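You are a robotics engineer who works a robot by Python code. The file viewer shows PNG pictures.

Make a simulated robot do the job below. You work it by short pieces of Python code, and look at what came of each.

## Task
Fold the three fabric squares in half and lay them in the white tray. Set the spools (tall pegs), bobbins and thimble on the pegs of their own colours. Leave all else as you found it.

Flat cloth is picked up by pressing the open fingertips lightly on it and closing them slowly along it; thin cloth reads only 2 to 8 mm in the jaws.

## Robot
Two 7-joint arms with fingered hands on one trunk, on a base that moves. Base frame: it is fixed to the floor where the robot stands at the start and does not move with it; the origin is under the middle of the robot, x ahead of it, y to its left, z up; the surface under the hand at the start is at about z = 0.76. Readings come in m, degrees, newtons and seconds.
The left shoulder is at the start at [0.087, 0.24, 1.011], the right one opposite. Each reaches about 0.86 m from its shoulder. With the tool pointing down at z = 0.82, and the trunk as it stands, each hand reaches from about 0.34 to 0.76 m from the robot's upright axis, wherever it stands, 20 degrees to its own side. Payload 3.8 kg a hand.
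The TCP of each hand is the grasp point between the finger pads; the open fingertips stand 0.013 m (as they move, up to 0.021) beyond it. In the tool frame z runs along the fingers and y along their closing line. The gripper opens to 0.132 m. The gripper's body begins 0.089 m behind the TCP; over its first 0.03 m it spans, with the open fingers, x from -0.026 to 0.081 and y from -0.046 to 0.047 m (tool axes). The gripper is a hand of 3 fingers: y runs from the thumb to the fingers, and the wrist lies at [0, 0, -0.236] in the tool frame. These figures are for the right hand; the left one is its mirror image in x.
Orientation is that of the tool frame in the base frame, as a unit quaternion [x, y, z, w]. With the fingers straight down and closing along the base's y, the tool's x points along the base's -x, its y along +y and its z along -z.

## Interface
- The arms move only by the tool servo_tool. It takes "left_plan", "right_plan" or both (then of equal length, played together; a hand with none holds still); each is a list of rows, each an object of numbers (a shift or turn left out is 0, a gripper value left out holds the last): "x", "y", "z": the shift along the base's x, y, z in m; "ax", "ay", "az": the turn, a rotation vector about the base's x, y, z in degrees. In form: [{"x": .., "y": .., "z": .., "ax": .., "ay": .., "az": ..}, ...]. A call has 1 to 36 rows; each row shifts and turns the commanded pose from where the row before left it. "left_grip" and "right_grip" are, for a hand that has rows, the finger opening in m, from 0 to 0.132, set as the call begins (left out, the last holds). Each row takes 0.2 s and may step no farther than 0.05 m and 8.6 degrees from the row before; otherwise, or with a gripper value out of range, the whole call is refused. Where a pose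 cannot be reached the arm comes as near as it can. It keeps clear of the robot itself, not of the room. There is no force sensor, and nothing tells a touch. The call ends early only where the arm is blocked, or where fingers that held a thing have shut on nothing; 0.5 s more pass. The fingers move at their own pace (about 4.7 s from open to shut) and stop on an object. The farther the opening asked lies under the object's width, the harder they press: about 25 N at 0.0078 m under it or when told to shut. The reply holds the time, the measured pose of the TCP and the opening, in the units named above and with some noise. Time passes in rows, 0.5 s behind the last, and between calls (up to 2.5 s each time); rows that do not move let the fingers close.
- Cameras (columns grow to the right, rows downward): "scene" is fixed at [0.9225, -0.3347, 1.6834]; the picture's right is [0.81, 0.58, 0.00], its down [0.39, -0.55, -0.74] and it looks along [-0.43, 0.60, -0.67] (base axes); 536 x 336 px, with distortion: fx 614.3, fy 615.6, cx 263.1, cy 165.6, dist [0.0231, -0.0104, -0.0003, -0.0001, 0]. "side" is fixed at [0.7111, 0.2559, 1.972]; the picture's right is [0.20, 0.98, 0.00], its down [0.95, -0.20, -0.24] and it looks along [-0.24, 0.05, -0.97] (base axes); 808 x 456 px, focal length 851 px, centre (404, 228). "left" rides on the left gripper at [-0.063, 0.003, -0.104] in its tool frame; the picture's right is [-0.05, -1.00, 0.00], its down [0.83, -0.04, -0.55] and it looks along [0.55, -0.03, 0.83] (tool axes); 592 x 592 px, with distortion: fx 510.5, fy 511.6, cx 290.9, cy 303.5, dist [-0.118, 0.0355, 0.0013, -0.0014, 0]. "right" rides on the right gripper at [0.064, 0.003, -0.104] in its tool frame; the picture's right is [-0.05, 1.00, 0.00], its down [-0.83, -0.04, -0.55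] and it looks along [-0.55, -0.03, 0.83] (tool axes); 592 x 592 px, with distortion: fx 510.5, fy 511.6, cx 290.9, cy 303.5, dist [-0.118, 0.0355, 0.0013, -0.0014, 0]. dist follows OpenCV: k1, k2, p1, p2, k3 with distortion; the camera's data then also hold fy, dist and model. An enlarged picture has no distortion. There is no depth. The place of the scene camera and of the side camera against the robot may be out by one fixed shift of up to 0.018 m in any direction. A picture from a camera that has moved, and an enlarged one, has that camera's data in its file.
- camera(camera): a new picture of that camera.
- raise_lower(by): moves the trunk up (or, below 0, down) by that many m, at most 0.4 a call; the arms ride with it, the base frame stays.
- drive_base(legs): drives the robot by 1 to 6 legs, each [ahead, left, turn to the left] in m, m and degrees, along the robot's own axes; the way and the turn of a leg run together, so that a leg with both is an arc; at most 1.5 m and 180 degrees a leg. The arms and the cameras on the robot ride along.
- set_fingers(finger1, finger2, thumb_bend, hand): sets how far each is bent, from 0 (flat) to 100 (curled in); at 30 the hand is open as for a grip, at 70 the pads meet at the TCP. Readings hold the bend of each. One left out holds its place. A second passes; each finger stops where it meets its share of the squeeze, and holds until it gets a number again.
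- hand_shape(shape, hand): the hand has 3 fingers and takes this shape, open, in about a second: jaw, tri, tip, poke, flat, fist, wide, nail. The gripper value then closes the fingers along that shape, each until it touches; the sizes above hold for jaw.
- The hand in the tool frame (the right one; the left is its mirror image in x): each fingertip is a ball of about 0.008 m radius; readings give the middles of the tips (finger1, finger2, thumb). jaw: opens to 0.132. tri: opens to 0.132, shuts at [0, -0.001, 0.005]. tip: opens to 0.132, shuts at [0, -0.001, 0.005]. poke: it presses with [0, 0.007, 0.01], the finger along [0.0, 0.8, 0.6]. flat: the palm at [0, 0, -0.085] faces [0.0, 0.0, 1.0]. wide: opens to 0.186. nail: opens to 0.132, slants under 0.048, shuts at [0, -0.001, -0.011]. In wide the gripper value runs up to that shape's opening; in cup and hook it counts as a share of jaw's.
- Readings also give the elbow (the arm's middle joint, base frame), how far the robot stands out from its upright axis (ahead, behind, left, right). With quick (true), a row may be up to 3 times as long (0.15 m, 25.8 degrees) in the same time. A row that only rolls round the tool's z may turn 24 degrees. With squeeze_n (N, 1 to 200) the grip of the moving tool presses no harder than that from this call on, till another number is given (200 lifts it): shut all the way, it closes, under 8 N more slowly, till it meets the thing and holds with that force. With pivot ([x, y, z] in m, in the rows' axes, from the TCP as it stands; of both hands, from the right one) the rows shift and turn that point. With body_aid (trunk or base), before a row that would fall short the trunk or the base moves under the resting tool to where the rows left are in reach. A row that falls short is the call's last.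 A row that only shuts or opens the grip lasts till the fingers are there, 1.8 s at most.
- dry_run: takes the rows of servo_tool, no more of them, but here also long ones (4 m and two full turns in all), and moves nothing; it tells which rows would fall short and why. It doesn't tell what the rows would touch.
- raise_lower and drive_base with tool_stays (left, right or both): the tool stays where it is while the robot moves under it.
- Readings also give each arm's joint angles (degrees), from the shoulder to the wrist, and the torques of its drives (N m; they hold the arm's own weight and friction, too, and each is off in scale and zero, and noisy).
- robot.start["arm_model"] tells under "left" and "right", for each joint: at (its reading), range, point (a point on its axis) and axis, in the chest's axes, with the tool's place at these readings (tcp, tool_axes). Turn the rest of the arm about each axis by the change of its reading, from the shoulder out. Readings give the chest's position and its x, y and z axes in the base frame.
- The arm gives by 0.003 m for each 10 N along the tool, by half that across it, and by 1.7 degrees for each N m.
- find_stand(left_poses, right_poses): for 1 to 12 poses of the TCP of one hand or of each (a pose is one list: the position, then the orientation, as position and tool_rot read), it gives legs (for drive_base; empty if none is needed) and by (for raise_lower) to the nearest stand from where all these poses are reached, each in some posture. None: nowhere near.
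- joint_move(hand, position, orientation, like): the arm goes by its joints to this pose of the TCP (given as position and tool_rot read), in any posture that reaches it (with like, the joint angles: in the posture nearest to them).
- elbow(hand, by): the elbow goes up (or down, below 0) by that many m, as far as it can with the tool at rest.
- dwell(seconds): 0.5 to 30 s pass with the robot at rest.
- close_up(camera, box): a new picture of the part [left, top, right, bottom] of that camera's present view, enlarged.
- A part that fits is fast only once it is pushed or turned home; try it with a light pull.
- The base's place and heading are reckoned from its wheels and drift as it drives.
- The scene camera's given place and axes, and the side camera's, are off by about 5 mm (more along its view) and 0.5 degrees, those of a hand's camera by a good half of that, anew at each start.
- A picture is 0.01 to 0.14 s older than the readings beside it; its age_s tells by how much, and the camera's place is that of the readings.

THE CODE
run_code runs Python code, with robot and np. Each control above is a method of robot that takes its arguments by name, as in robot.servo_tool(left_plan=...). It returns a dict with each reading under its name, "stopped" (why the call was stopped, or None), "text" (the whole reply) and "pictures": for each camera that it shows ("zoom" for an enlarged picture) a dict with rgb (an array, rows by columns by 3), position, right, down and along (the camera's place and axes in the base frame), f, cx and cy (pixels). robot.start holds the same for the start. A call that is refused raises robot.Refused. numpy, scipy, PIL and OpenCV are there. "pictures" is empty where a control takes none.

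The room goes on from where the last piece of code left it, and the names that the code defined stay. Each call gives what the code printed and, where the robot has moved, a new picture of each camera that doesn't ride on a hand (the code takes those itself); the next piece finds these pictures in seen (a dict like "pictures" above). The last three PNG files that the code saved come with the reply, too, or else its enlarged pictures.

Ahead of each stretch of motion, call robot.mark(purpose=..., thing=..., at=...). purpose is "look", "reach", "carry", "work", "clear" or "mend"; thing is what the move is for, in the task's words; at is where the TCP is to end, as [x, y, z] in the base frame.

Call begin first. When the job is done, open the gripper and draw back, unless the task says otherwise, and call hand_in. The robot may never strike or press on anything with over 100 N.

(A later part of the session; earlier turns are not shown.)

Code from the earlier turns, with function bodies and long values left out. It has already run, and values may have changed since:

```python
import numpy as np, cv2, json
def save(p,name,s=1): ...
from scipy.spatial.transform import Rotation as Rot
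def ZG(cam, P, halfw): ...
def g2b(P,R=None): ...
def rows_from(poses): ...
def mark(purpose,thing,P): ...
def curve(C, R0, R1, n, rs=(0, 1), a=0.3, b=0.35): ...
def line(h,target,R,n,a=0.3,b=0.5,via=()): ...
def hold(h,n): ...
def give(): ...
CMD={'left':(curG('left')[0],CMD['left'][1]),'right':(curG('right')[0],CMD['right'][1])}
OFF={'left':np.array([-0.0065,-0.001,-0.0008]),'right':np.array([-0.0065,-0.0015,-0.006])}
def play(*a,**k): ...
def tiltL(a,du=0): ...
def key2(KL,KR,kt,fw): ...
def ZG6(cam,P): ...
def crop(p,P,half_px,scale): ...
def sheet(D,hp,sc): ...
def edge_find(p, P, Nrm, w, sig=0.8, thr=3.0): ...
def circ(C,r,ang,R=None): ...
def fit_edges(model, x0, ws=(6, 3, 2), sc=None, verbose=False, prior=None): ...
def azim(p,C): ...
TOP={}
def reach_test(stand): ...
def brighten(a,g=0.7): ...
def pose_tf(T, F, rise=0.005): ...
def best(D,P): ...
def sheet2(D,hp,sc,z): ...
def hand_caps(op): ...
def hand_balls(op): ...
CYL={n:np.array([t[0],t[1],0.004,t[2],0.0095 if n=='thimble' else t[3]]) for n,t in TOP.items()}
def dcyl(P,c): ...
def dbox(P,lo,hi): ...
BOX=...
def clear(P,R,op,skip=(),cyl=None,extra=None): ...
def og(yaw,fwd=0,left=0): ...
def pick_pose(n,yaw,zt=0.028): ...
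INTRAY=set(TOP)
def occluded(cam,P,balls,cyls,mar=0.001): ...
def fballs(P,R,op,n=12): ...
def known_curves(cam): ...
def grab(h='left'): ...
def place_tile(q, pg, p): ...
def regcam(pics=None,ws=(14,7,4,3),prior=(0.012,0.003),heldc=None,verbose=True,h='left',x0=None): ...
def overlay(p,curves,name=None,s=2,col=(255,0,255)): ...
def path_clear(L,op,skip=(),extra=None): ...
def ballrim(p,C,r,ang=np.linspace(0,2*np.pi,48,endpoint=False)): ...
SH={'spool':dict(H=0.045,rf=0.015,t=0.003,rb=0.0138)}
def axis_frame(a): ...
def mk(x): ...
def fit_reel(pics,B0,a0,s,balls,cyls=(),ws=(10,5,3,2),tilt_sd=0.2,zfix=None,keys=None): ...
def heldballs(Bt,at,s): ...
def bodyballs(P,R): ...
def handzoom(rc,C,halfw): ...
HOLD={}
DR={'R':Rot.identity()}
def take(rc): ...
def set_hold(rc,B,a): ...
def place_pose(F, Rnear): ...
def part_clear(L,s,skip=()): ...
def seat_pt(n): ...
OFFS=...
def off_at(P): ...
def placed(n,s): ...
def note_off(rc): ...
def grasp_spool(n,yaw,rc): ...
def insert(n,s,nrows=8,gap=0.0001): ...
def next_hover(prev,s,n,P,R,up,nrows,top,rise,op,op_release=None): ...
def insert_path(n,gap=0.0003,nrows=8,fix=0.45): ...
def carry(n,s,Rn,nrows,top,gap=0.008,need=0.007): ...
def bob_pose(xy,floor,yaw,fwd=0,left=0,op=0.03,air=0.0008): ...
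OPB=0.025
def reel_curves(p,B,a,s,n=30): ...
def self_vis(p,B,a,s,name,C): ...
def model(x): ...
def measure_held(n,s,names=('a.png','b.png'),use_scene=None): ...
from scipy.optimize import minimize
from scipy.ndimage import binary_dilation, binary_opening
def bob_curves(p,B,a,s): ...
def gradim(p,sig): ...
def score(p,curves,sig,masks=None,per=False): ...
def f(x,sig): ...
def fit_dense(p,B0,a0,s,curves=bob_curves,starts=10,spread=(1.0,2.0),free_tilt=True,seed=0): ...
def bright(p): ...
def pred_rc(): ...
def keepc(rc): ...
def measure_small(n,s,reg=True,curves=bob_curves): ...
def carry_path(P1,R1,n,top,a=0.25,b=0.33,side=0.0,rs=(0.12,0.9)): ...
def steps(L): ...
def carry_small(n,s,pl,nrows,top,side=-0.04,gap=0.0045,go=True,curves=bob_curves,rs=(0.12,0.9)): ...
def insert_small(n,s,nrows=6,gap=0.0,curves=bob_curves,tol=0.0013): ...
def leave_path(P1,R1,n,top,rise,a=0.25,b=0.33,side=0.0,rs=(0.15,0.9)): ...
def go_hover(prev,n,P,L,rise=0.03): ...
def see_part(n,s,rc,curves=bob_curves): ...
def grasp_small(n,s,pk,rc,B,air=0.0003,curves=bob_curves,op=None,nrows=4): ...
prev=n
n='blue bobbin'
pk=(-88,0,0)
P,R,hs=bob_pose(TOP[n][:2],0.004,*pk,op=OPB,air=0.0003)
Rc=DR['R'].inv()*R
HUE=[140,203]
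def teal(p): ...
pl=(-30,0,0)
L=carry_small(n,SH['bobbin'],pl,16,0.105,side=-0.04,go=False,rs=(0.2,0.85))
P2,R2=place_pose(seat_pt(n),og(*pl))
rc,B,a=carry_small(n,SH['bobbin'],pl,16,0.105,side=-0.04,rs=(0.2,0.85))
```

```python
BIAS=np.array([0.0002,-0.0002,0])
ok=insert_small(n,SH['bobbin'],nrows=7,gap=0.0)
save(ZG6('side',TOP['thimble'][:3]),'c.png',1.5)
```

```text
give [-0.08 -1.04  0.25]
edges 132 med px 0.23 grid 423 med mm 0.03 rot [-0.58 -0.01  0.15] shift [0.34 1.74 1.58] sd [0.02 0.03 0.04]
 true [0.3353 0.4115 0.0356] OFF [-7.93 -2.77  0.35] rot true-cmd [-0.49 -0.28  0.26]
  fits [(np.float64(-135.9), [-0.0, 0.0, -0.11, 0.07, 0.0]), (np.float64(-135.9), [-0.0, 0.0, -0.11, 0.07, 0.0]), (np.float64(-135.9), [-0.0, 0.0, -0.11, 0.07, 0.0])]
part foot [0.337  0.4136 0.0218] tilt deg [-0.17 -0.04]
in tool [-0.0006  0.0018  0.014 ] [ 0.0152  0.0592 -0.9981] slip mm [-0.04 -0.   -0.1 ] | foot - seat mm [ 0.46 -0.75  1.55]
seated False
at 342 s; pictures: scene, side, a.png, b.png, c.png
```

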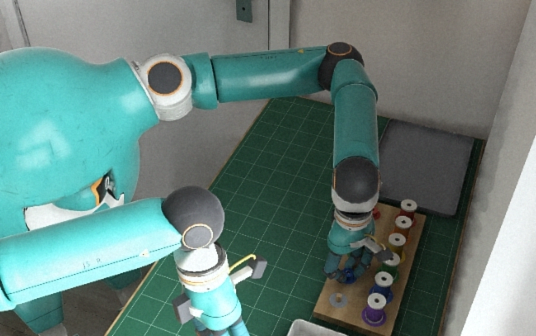

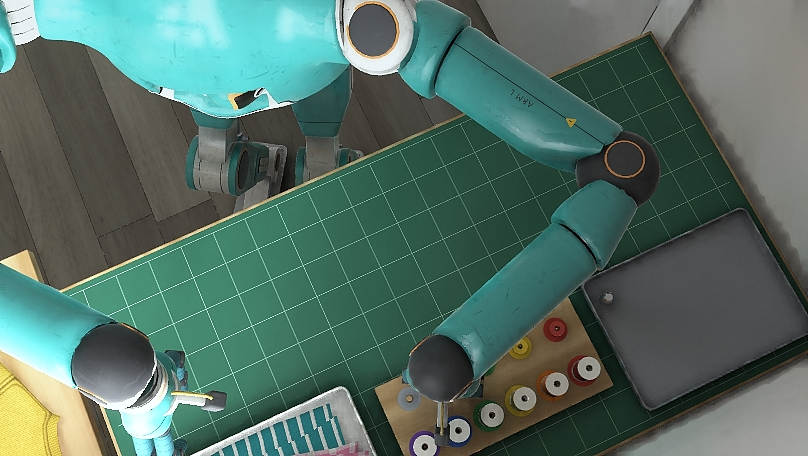

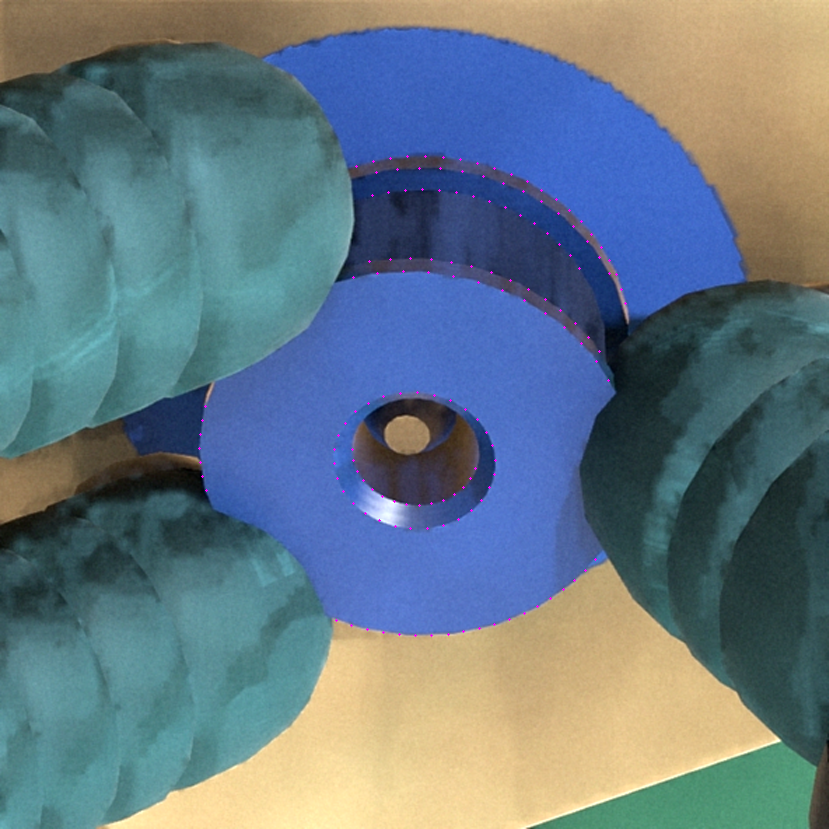

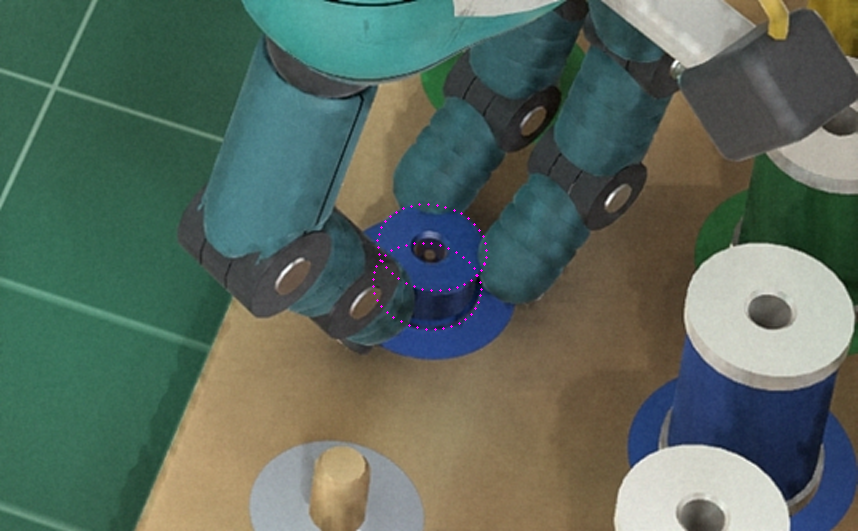

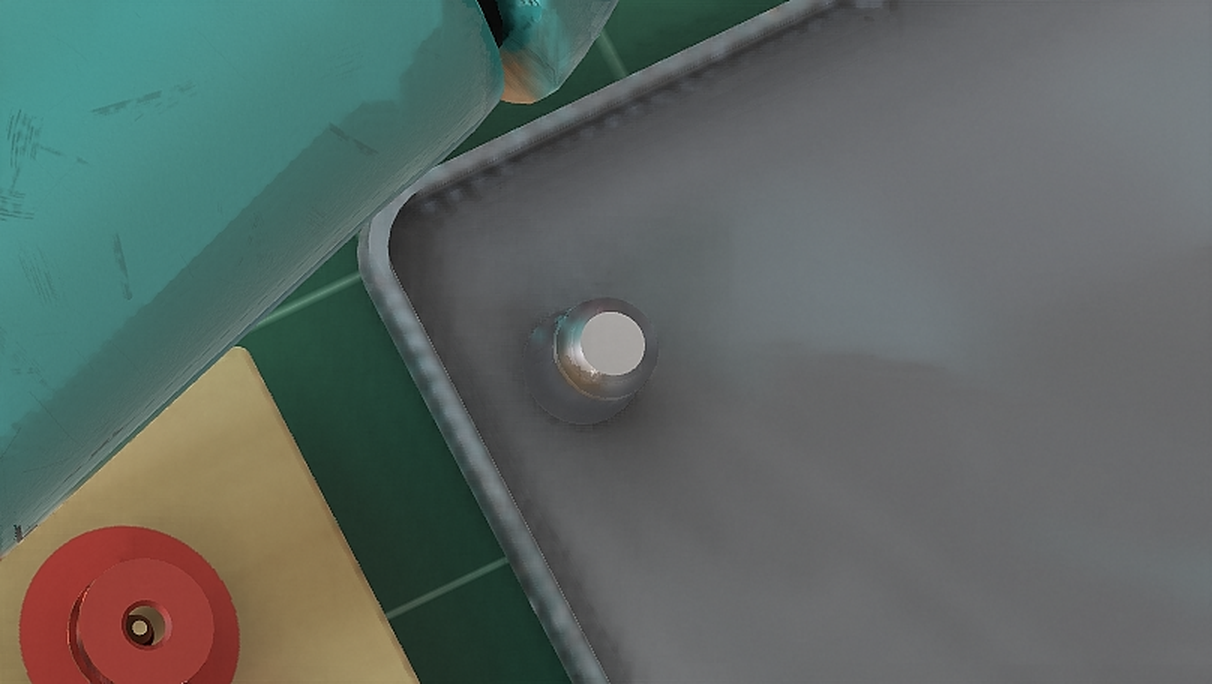

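```python
placed(n,SH['bobbin']); prev=n; n='thimble'; OPT=0.021; BP=np.array([0,0.0024,0.0047])
for y in (-60,-68,-75,-82,-90):
    P,R,hs=bob_pose(TOP[n][:2],0.004,y,op=OPT,air=0.002); print(y,clear(P,R,OPT,[n]),clear(P,R,OPT,[n,'rim near']),clear(P,R,OPT),hs.round(4))
pk=(-72,0,0); P,R,hs=bob_pose(TOP[n][:2],0.004,*pk,op=OPT,air=0.002); Rc=DR['R'].inv()*R
L=leave_path(P+[0,0,0.03],Rc,13,0.085,0.035,side=-0.03,rs=(0.2,0.92))
print(steps(L),path_clear(L,OPB),path_clear(L[2:],OPB,[prev]),path_clear(L[5:],OPB))
rows=rows_from([g2b(p,R_) for p,R_ in L+[(P-off_at(P),Rc)]])
t=robot.dry_run(left_plan=rows)['text']; print(t[:200]); assert t.startswith('every row') and path_clear(L[2:],OPB,[prev])[0]>0.007 and path_clear(L,OPB)[0]>0.002
rc=go_hover(prev,n,P,L)
z=handzoom(rc,TOP[n][:3]-[0,0,0.008],0.02); save(bright(z),'c.png',1.4)
```

```text
-60 (0.0017, 'rim right') (0.0017, 'rim right') (0.0017, 'rim right') [0.011  0.0109 0.0109]
-68 (0.0039, 'rim near') (0.0044, 'rim right') (0.0029, 'thimble') [0.011  0.0109 0.0109]
-75 (0.0031, 'rim near') (0.0062, 'rim right') (0.0029, 'thimble') [0.011  0.0109 0.0109]
-82 (0.0026, 'rim near') (0.004, 'rim right') (0.0026, 'rim near') [0.011  0.0109 0.0109]
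-90 (0.0016, 'rim right') (0.0016, 'rim right') (0.0016, 'rim right') [0.011  0.0109 0.0109]
(np.float64(0.03), np.float64(5.7)) (0.0035, 'blue bobbin') (0.0147, 'thimble') (0.0147, 'thimble')
every row is in reach
left fingertips at the last pose, as now bent (base frame): [[0.583, 0.572, 0.774], [0.57, 0.592, 0.774], [0.553, 0.567, 0.774]]
t 345.8 stopped None base [ -0.26    0.355 -30.48 ]
left G [0.3327 0.6708 0.0504] z [ 0.032  0.017 -0.999] y [0.951 0.306 0.036] open 0.0242 bend [62.0, 62.0, 63.0] elbowG [0.073 0.777 0.405] q [80.2, 128.6, -74.7, 108.3, 111.0, -63.3, 48.2]
right G [0.2504 0.0973 0.187 ] z [ 0.149 -0.084 -0.985] y [ 0.853 -0.494  0.171] open 0.0494 bend [55.0, 55.0, 55.0] elbowG [-0.032 -0.047  0.382] q [136.9, 35.9, -79.3, 74.8, 98.5, -91.9, 68.6]
give [ 0.82 -0.52  0.25]
edges 0 med px 0.00 grid 352 med mm 0.03 rot [-0.43 -0.3   0.07] shift [-1.4   0.36 -0.22] sd [0.13 0.09 0.17]
 true [0.3253 0.6687 0.049 ] OFF [-6.56 -2.65 -1.13] rot true-cmd [-0.69 -0.13  0.2 ]
at 346 s; pictures: scene, side, a.png, b.png, c.png
```

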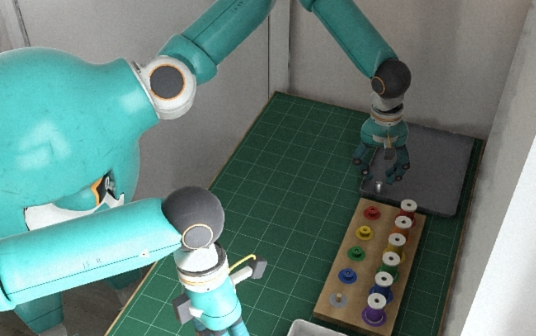

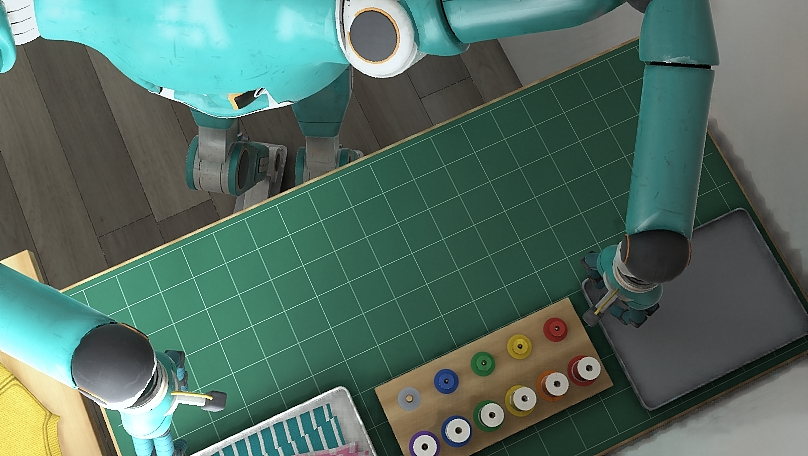

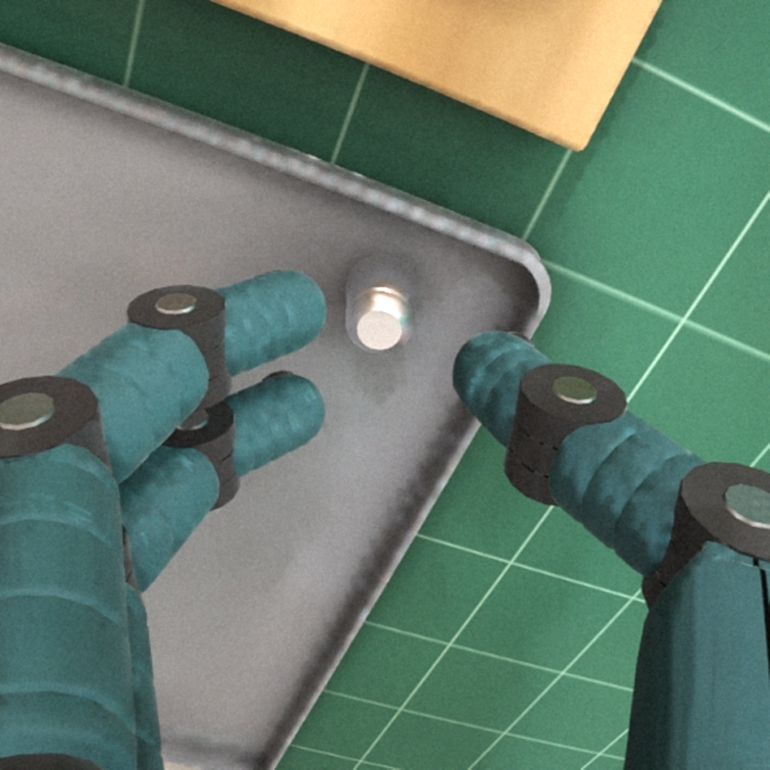

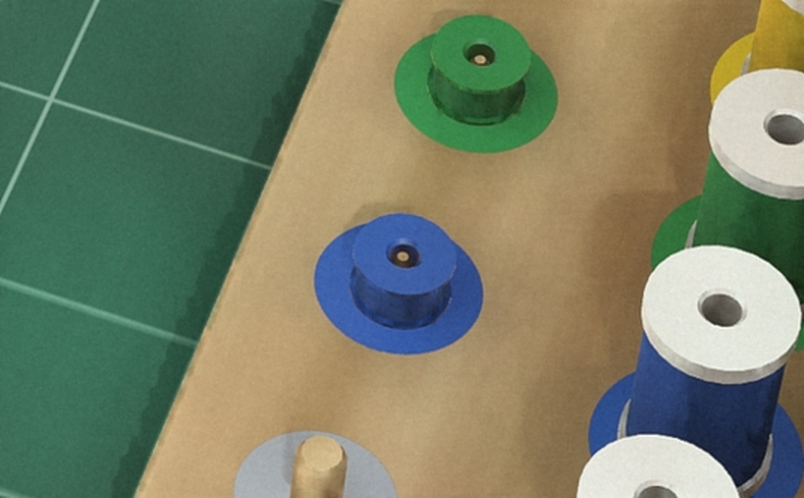

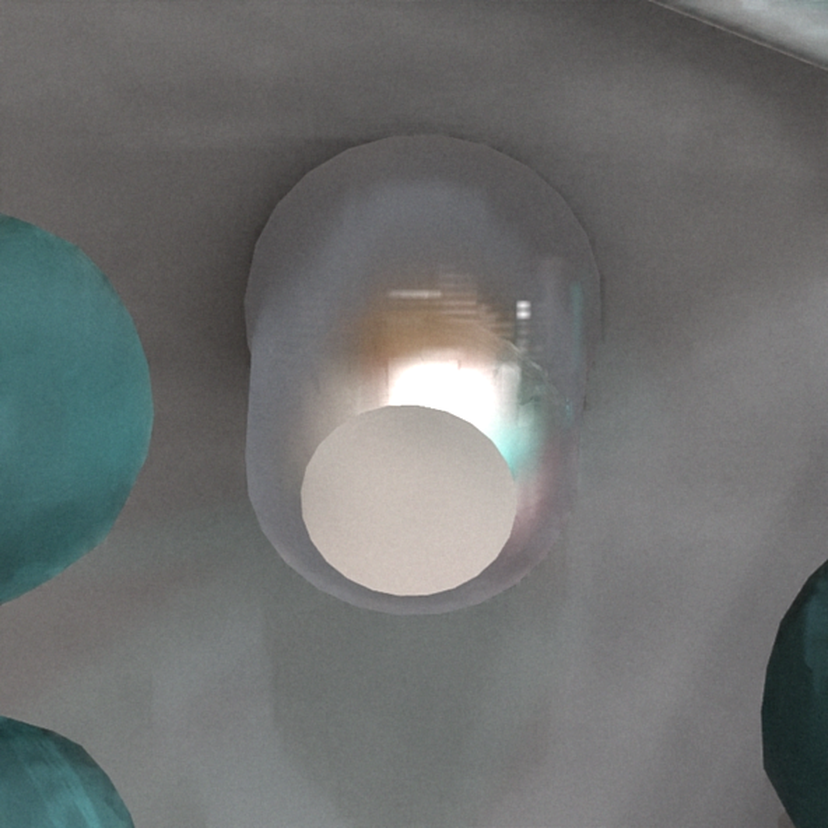

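```python
SH['thimble']=dict(H=0.022,rf=0.0093,rt=0.005,rs=0.0078,zs=0.018,rl=0.0086,zl=0.003)
def thim_curves(p,B,a,s):
    M=axis_frame(a); c=M.T@(p['position']-B); az=np.arctan2(c[1],c[0])
    cc=lambda z,r,ang: B+np.c_[r*np.cos(ang),r*np.sin(ang),z+0*ang]@M.T; l=lambda w,n: np.linspace(-w,w,n); t=np.linspace(0.25,0.95,25)
    out={'top':cc(s['H'],s['rt'],az+l(3.1,70)),'shoulder':cc(s['zs'],s['rs'],az+np.pi+l(1.5,50)),'foot':cc(0,s['rf'],az+l(1.35,60))}
    for k in (-1,1): out['side%d'%k]=cc(s['zl']+(s['zs']-s['zl'])*t,s['rl']+(s['rs']-s['rl'])*t,az+k*1.6+0*t)
    return out
sc_=ZG6('scene',TOP[n][:3]); B0=np.r_[TOP[n][:2],0.004]
def mk(x): return B0+np.r_[x[:2],0]/1e3,dict(SH['thimble'],H=x[2]/1e3,rf=x[3]/1e3,rt=x[4]/1e3,rs=x[5]/1e3,zs=x[6]/1e3,rl=x[7]/1e3)
def f(x,sig):
    B,s=mk(x); cs=thim_curves(sc_,B,[0,0,1],s); cs.pop('shoulder')
    return -score(z,thim_curves(z,B,[0,0,1],s),sig)-0.6*score(sc_,cs,max(0.8,sig/2))
x=np.array([0,0,22,9.3,5,7.8,18,8.6])
for sig in (4,2,1.2): x=minimize(f,x,args=(sig,),method='Nelder-Mead',options=dict(initial_simplex=np.vstack([x,x+np.eye(8)*0.25]),xatol=1e-3,fatol=1e-4,maxfev=2500)).x; print(x.round(2))
B,s=mk(x)
_=overlay(bright(z),[C[::2] for C in thim_curves(z,B,[0,0,1],s).values()],'a.png',s=1.4)
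_=overlay(sc_,[C[::3] for C in thim_curves(sc_,B,[0,0,1],s).values()],'b.png',s=2.2)
```

```text
[ 0.19  0.03 22.02  9.08  4.97  7.72 19.26  8.44]
[ 0.13  0.07 21.94  9.19  4.99  7.78 18.95  8.62]
[ 0.13  0.05 21.97  9.19  4.99  7.82 18.84  8.63]
at 346 s; pictures: a.png, b.png
```

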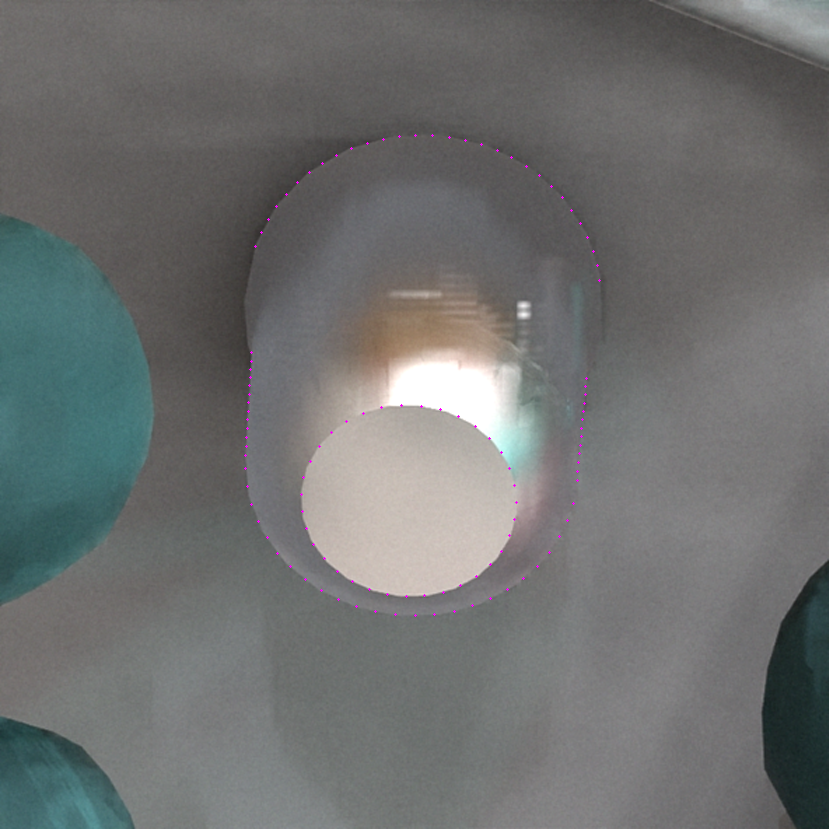

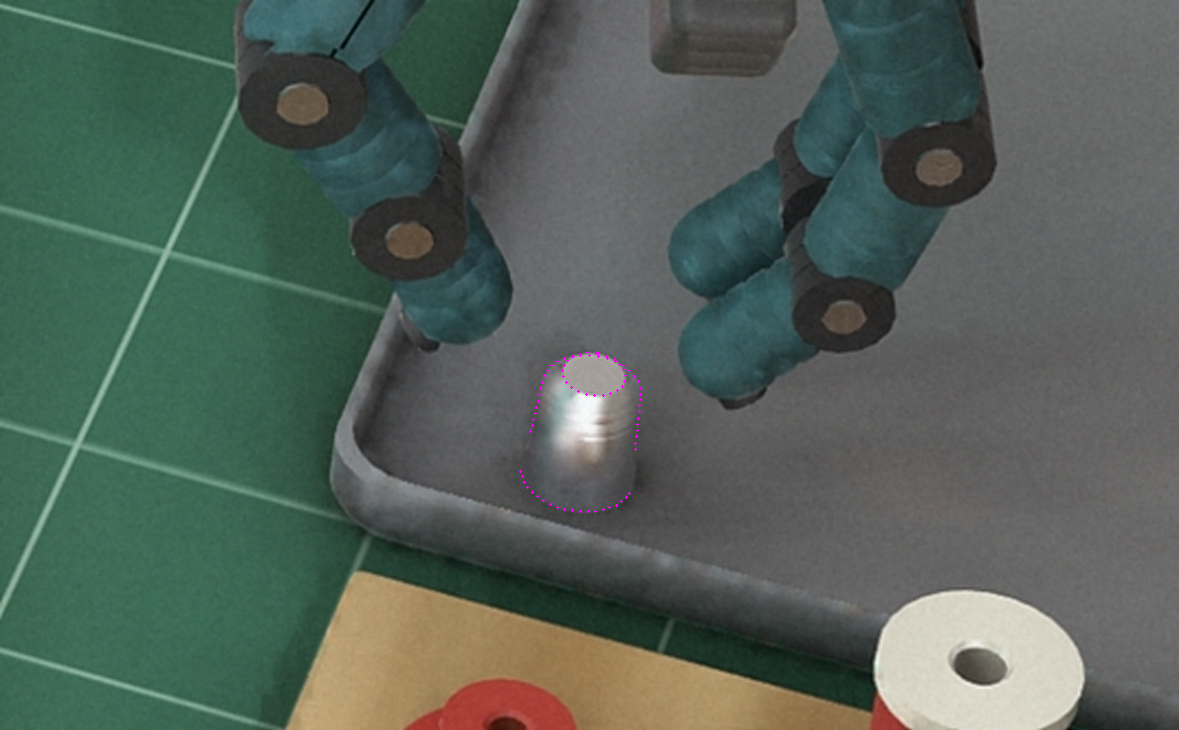

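```python
SH['thimble']=s; s=SH['thimble']; HUE[:]=[140,205]
take(rc); keepc(rc); note_off(rc); P,Rt,hs=bob_pose(B[:2],0.004,*pk,op=OPT,air=0.0018); R=CMD['left'][1]
L=line('left',P,R,5,a=0.45,b=0.55); print(path_clear(L,OPT,[n]),path_clear(L,OPT),hs)
r=play(left=L,lg=OPT,quiet=True); assert not r['stopped']; g=give()['left']; print('give',g,r['left_opening']); assert abs(g).max()<1.8
r=play(left=hold('left',1),lg=0.0,squeeze_n=6,quiet=True); print('open',r['left_opening'],r['left_fingertips'])
INTRAY.discard(n); CYL.pop(n); Rt=DR['R']*R; HOLD['B']=Rt.inv().apply(B-P); HOLD['a']=Rt.inv().apply([0,0,1])
rc,B,a=measure_small(n,s,reg=False,curves=thim_curves)
```

```text
(0.0034, 'rim near') (0.0027, 'thimble') [0.0108 0.0107 0.0107]
give [ 0.43 -0.49  0.48] 0.0203
open 0.0082 [[-0.0124, 0.0099, 0.0051], [0.0128, 0.0114, 0.0061], [0.0001, -0.0138, 0.0041]]
  fits [(np.float64(-69.6), [0.28, 0.61, -0.75, -0.3, 0.99]), (np.float64(-69.6), [0.28, 0.61, -0.76, -0.29, 0.99]), (np.float64(-69.6), [0.28, 0.61, -0.76, -0.29, 0.99])]
part foot [0.3274 0.6703 0.0052] tilt deg [-0.45  0.83]
in tool [-0.0003  0.0017  0.0145] [ 0.0156  0.0387 -0.9991] slip mm [-0.33 -0.3  -0.96] | foot - seat mm [ -9.05 311.9  -15.01]
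at 348 s; pictures: scene, side, a.png, b.png
```

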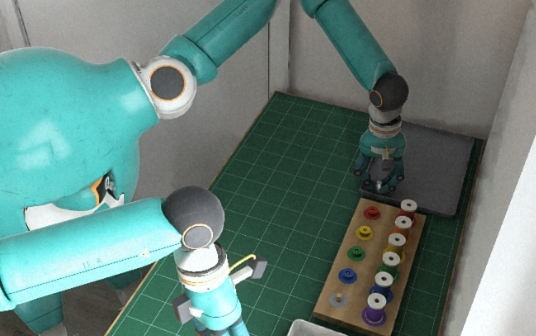

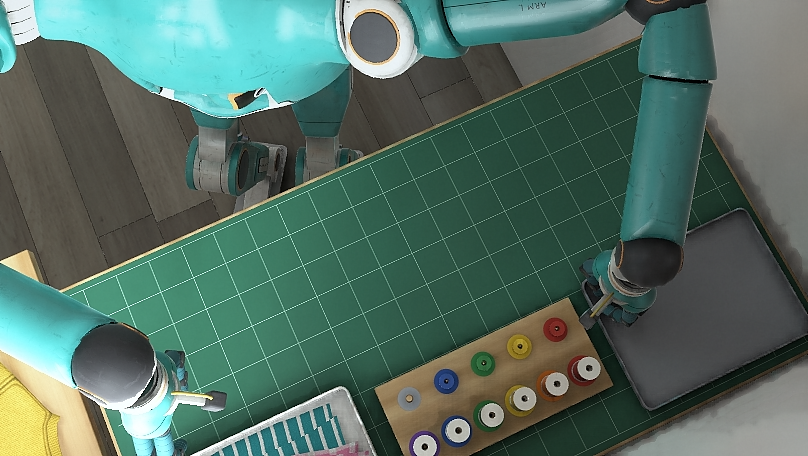

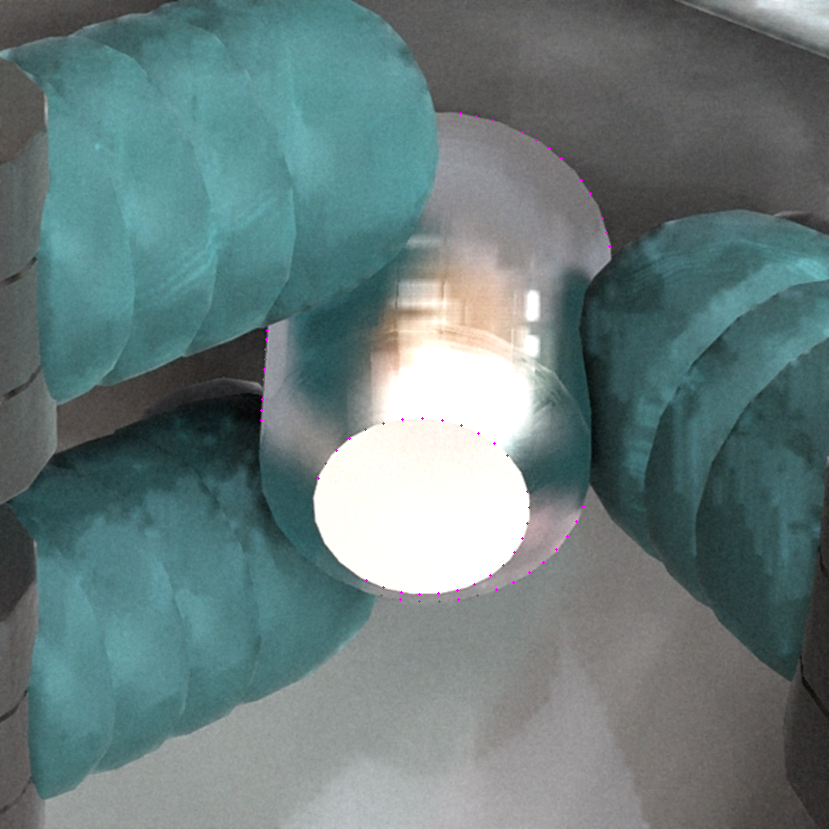

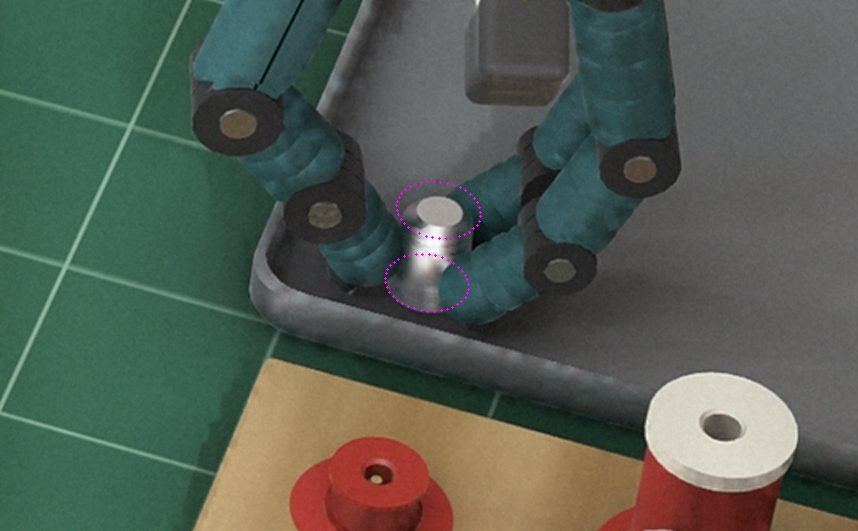

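```python
BOX['white tray']=([0.28,-0.03,0],[0.48,0.29,0.06])
pl=(-32,0,0); OFFS.append(((0.3365,0.36),np.array([-8.1,-2.3,-0.9])/1000))
L=carry_small(n,s,pl,14,0.072,side=-0.03,gap=0.005,go=False,curves=thim_curves)
P2,R2=place_pose(seat_pt(n),og(*pl)); print(clear(P2,R2,OPB,['board','peg '+n]))
rc,B,a=carry_small(n,s,pl,14,0.072,side=-0.03,gap=0.005,curves=thim_curves)
_=overlay(rc['g'],[o[1] for o in rc['obs']],'c.png',s=1.3)
```

```text
clear (0.0057, 'rim right') (0.0184, 'purple spool') (0.0114, 'rim right') step (np.float64(0.032), np.float64(4.6))
left 14 max step 0.032 4.65
every row is in reach
left fingertips at the last pose, as now bent (base frame): [[0.664, 0.28, 0.809], [0.642, 0.288, 0.809], [0.645, 0.261, 0.809]]
(0.0099, 'blue bobbin')
clear (0.0057, 'rim right') (0.0184, 'purple spool') (0.0114, 'rim right') step (np.float64(0.032), np.float64(4.6))
t 351.7 stopped None base [ -0.26    0.355 -30.48 ]
left G [0.3436 0.3578 0.055 ] z [ 0.005  0.048 -0.999] y [0.533 0.845 0.043] open 0.0082 bend [69.0, 68.0, 67.0] elbowG [0.246 0.629 0.274] q [95.2, 79.2, -56.3, 102.5, 90.9, -95.7, 134.6]
right G [0.2504 0.0974 0.187 ] z [ 0.149 -0.084 -0.985] y [ 0.853 -0.494  0.171] open 0.0494 bend [55.0, 55.0, 55.0] elbowG [-0.032 -0.047  0.382] q [136.8, 35.9, -79.3, 74.8, 98.4, -91.9, 68.6]
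edges 77 med px 0.19 grid 562 med mm 0.02 rot [-0.54 -0.02 -0.13] shift [0.08 1.77 0.46] sd [0.03 0.04 0.07]
 true [0.3357 0.3564 0.0542] OFF [-7.56 -2.38 -0.78] rot true-cmd [-0.67 -0.16 -0.13]
  fits [(np.float64(-48.6), [-0.57, 0.14, 0.14, -0.6, 0.3]), (np.float64(-48.6), [-0.57, 0.14, 0.13, -0.6, 0.3]), (np.float64(-48.6), [-0.57, 0.14, 0.12, -0.6, 0.3])]
part foot [0.3373 0.3587 0.0397] tilt deg [-0.49  0.45]
in tool [-0.0003  0.0023  0.0146] [ 0.0273  0.0375 -0.9989] slip mm [-0.03  0.59  0.03] | foot - seat mm [ 0.85  0.35 19.53]
at 352 s; pictures: scene, side, a.png, b.png, c.png
```

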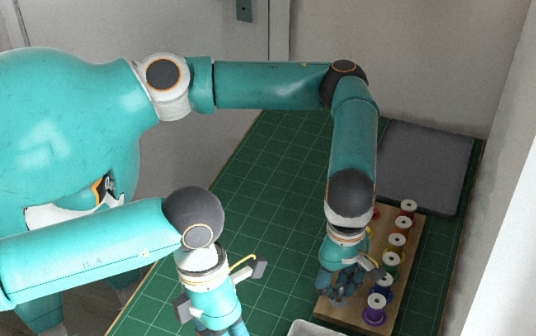

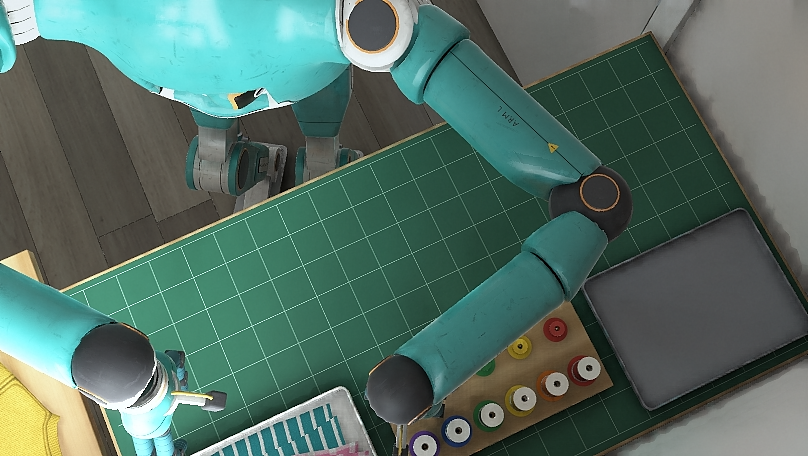

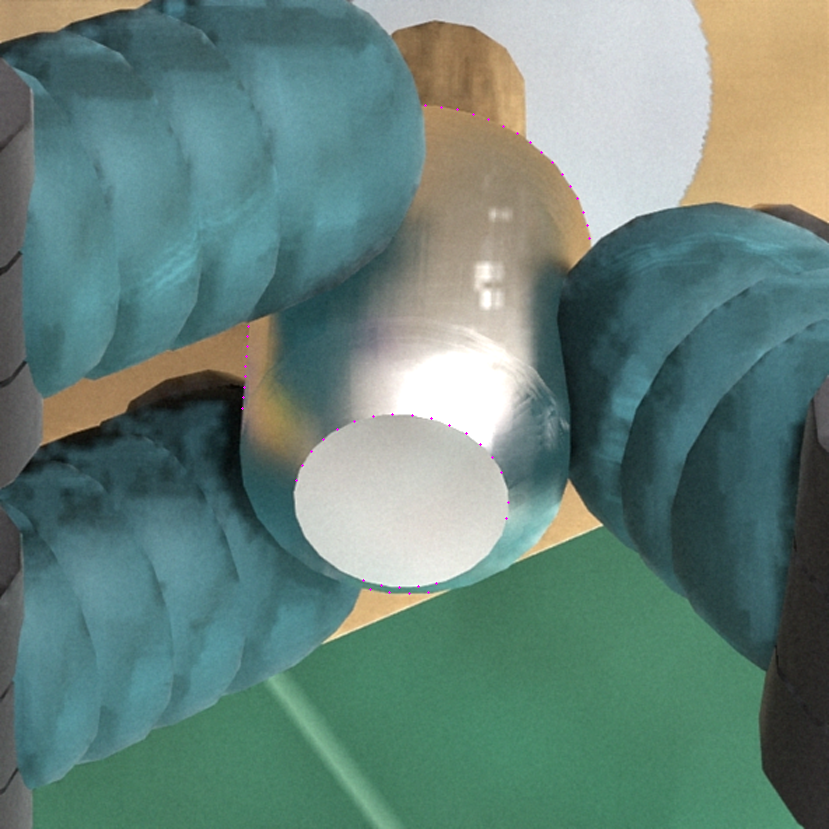

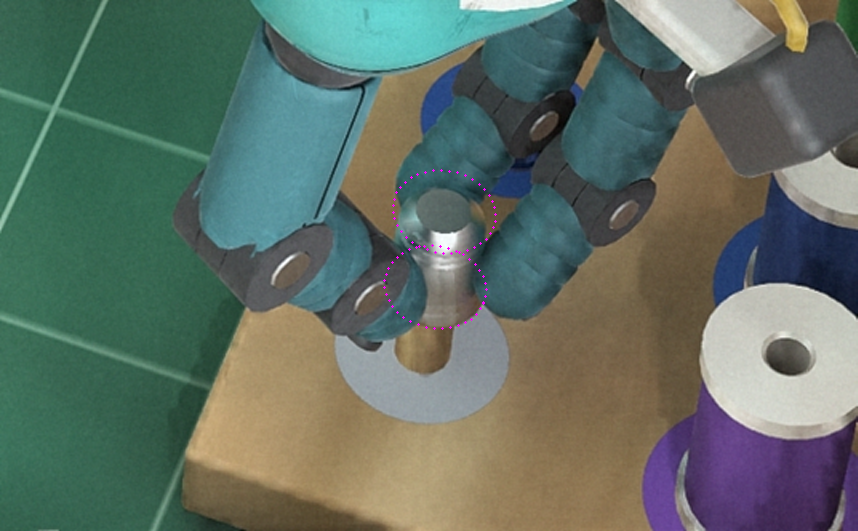

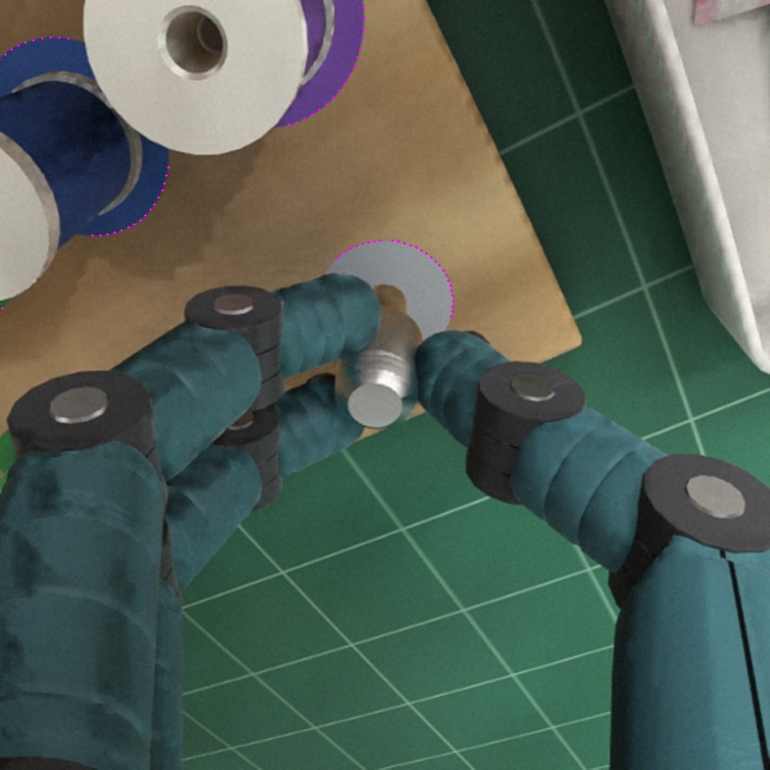

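```python
BIAS=np.array([-0.0001,0.0002,0])
ok=insert_small(n,s,nrows=7,gap=-0.0003,curves=thim_curves,tol=0.002)
```

```text
give [ 0.33 -1.16  0.16]
edges 47 med px 0.12 grid 437 med mm 0.02 rot [-0.47  0.06  0.14] shift [0.01 1.88 0.53] sd [0.03 0.04 0.08]
 true [0.335  0.3558 0.0348] OFF [-7.42 -2.69 -0.34] rot true-cmd [-0.6  -0.39  0.26]
  fits [(np.float64(-55.3), [-0.09, -0.1, 0.14, 0.64, -0.11]), (np.float64(-55.3), [-0.09, -0.1, 0.14, 0.64, -0.11]), (np.float64(-55.3), [-0.09, -0.1, 0.14, 0.64, -0.1])]
part foot [0.3363 0.3584 0.0202] tilt deg [ 0.42 -0.17]
in tool [-0.0001  0.0023  0.0147] [ 0.0168  0.0419 -0.999 ] slip mm [ 0.23 -0.01  0.18] | foot - seat mm [-0.12  0.05 -0.01]
seated True
at 353 s; pictures: scene, side, a.png, b.png
```

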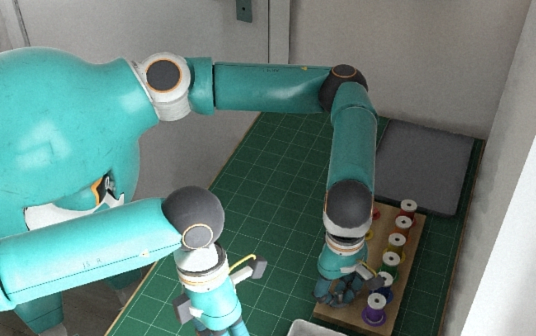

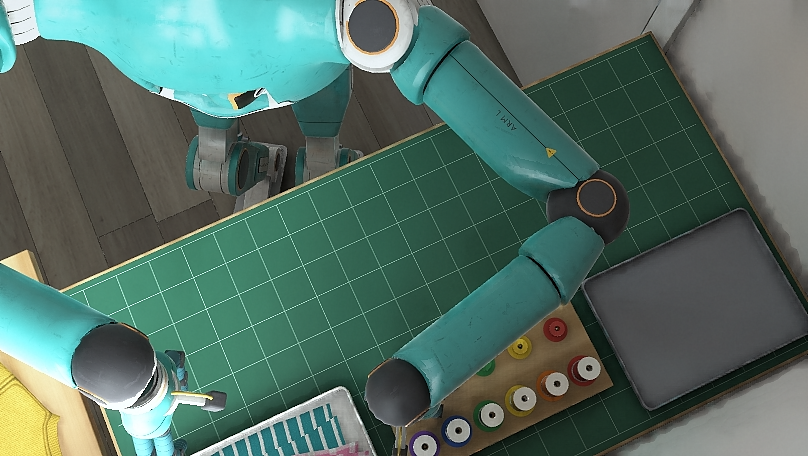

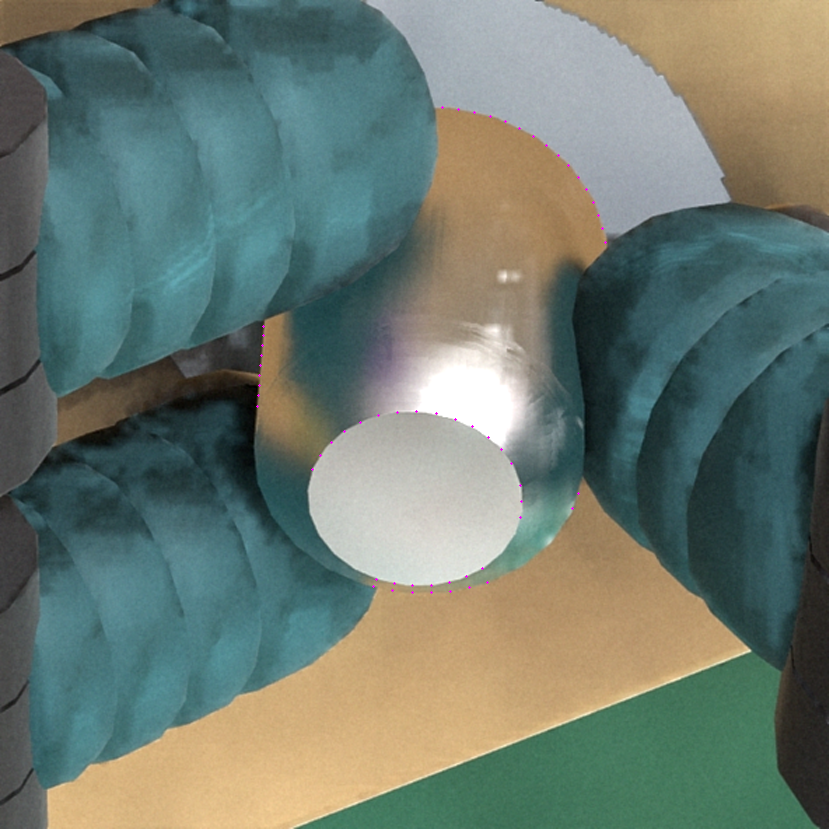

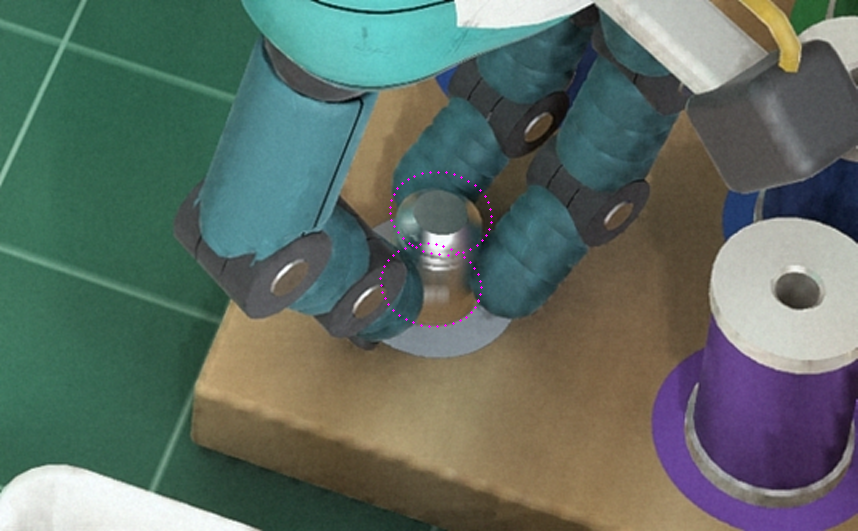

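```python
placed(n,dict(s,rf=0.0092))
Pf=np.array([0.22,0.43,0.16]); Rf=og(-75); p0,R0=CMD['left']
L=curve([p0,p0+[0,0,0.06],p0+[0,0,0.10],p0+[-0.02,0.01,0.125],Pf-OFF['left']],R0,Rf,11,rs=(0.28,1.0),a=0.25,b=0.4)
print(steps(L),[ (round(float(p[2]-p0[2]),3),clear(p+OFF['left'],R,min(0.05,0.026+0.0056*i),['board'])) for i,(p,R) in enumerate(L[:6])])
rows=rows_from([g2b(p,R_) for p,R_ in L]); t=robot.dry_run(left_plan=rows)['text']; print(t[:100]); assert t.startswith('every row') and steps(L)[1]<8.5
mark('clear','thimble',Pf)
play(left=hold('left',1),lg=0.026,quiet=True)
play(left=L,lg=0.05)
save(ZG('scene',[0.37,0.47,0.04],0.16),'a.png',2)
save(ZG('side',[0.37,0.47,0.04],0.19),'b.png',1.5)
save(robot.camera(camera='right')['pictures']['right'],'c.png',1.5)
```

```text
(np.float64(0.027), np.float64(7.1)) [(0.0, (0.005, 'thimble')), (0.007, (0.0074, 'thimble')), (0.027, (0.0138, 'blue spool')), (0.054, (0.0303, 'blue spool')), (0.08, (0.0484, 'blue spool')), (0.101, (0.071, 'blue spool'))]
every row is in reach
left fingertips at the last pose, as now bent (base frame): [[0.534, 0.313, 0.
t 357.3 stopped None base [ -0.26    0.355 -30.48 ]
left G [0.2276 0.4319 0.1602] z [ 0.045  0.012 -0.999] y [0.965 0.26  0.047] open 0.0498 bend [55.0, 55.0, 55.0] elbowG [0.179 0.722 0.348] q [97.6, 102.7, -43.5, 130.2, 110.9, -97.7, 102.6]
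right G [0.2503 0.0973 0.1871] z [ 0.149 -0.084 -0.985] y [ 0.853 -0.494  0.171] open 0.0494 bend [55.0, 55.0, 55.0] elbowG [-0.032 -0.047  0.382] q [136.9, 35.9, -79.3, 74.8, 98.5, -92.0, 68.6]
at 357 s; pictures: scene, side, a.png, b.png, c.png
```

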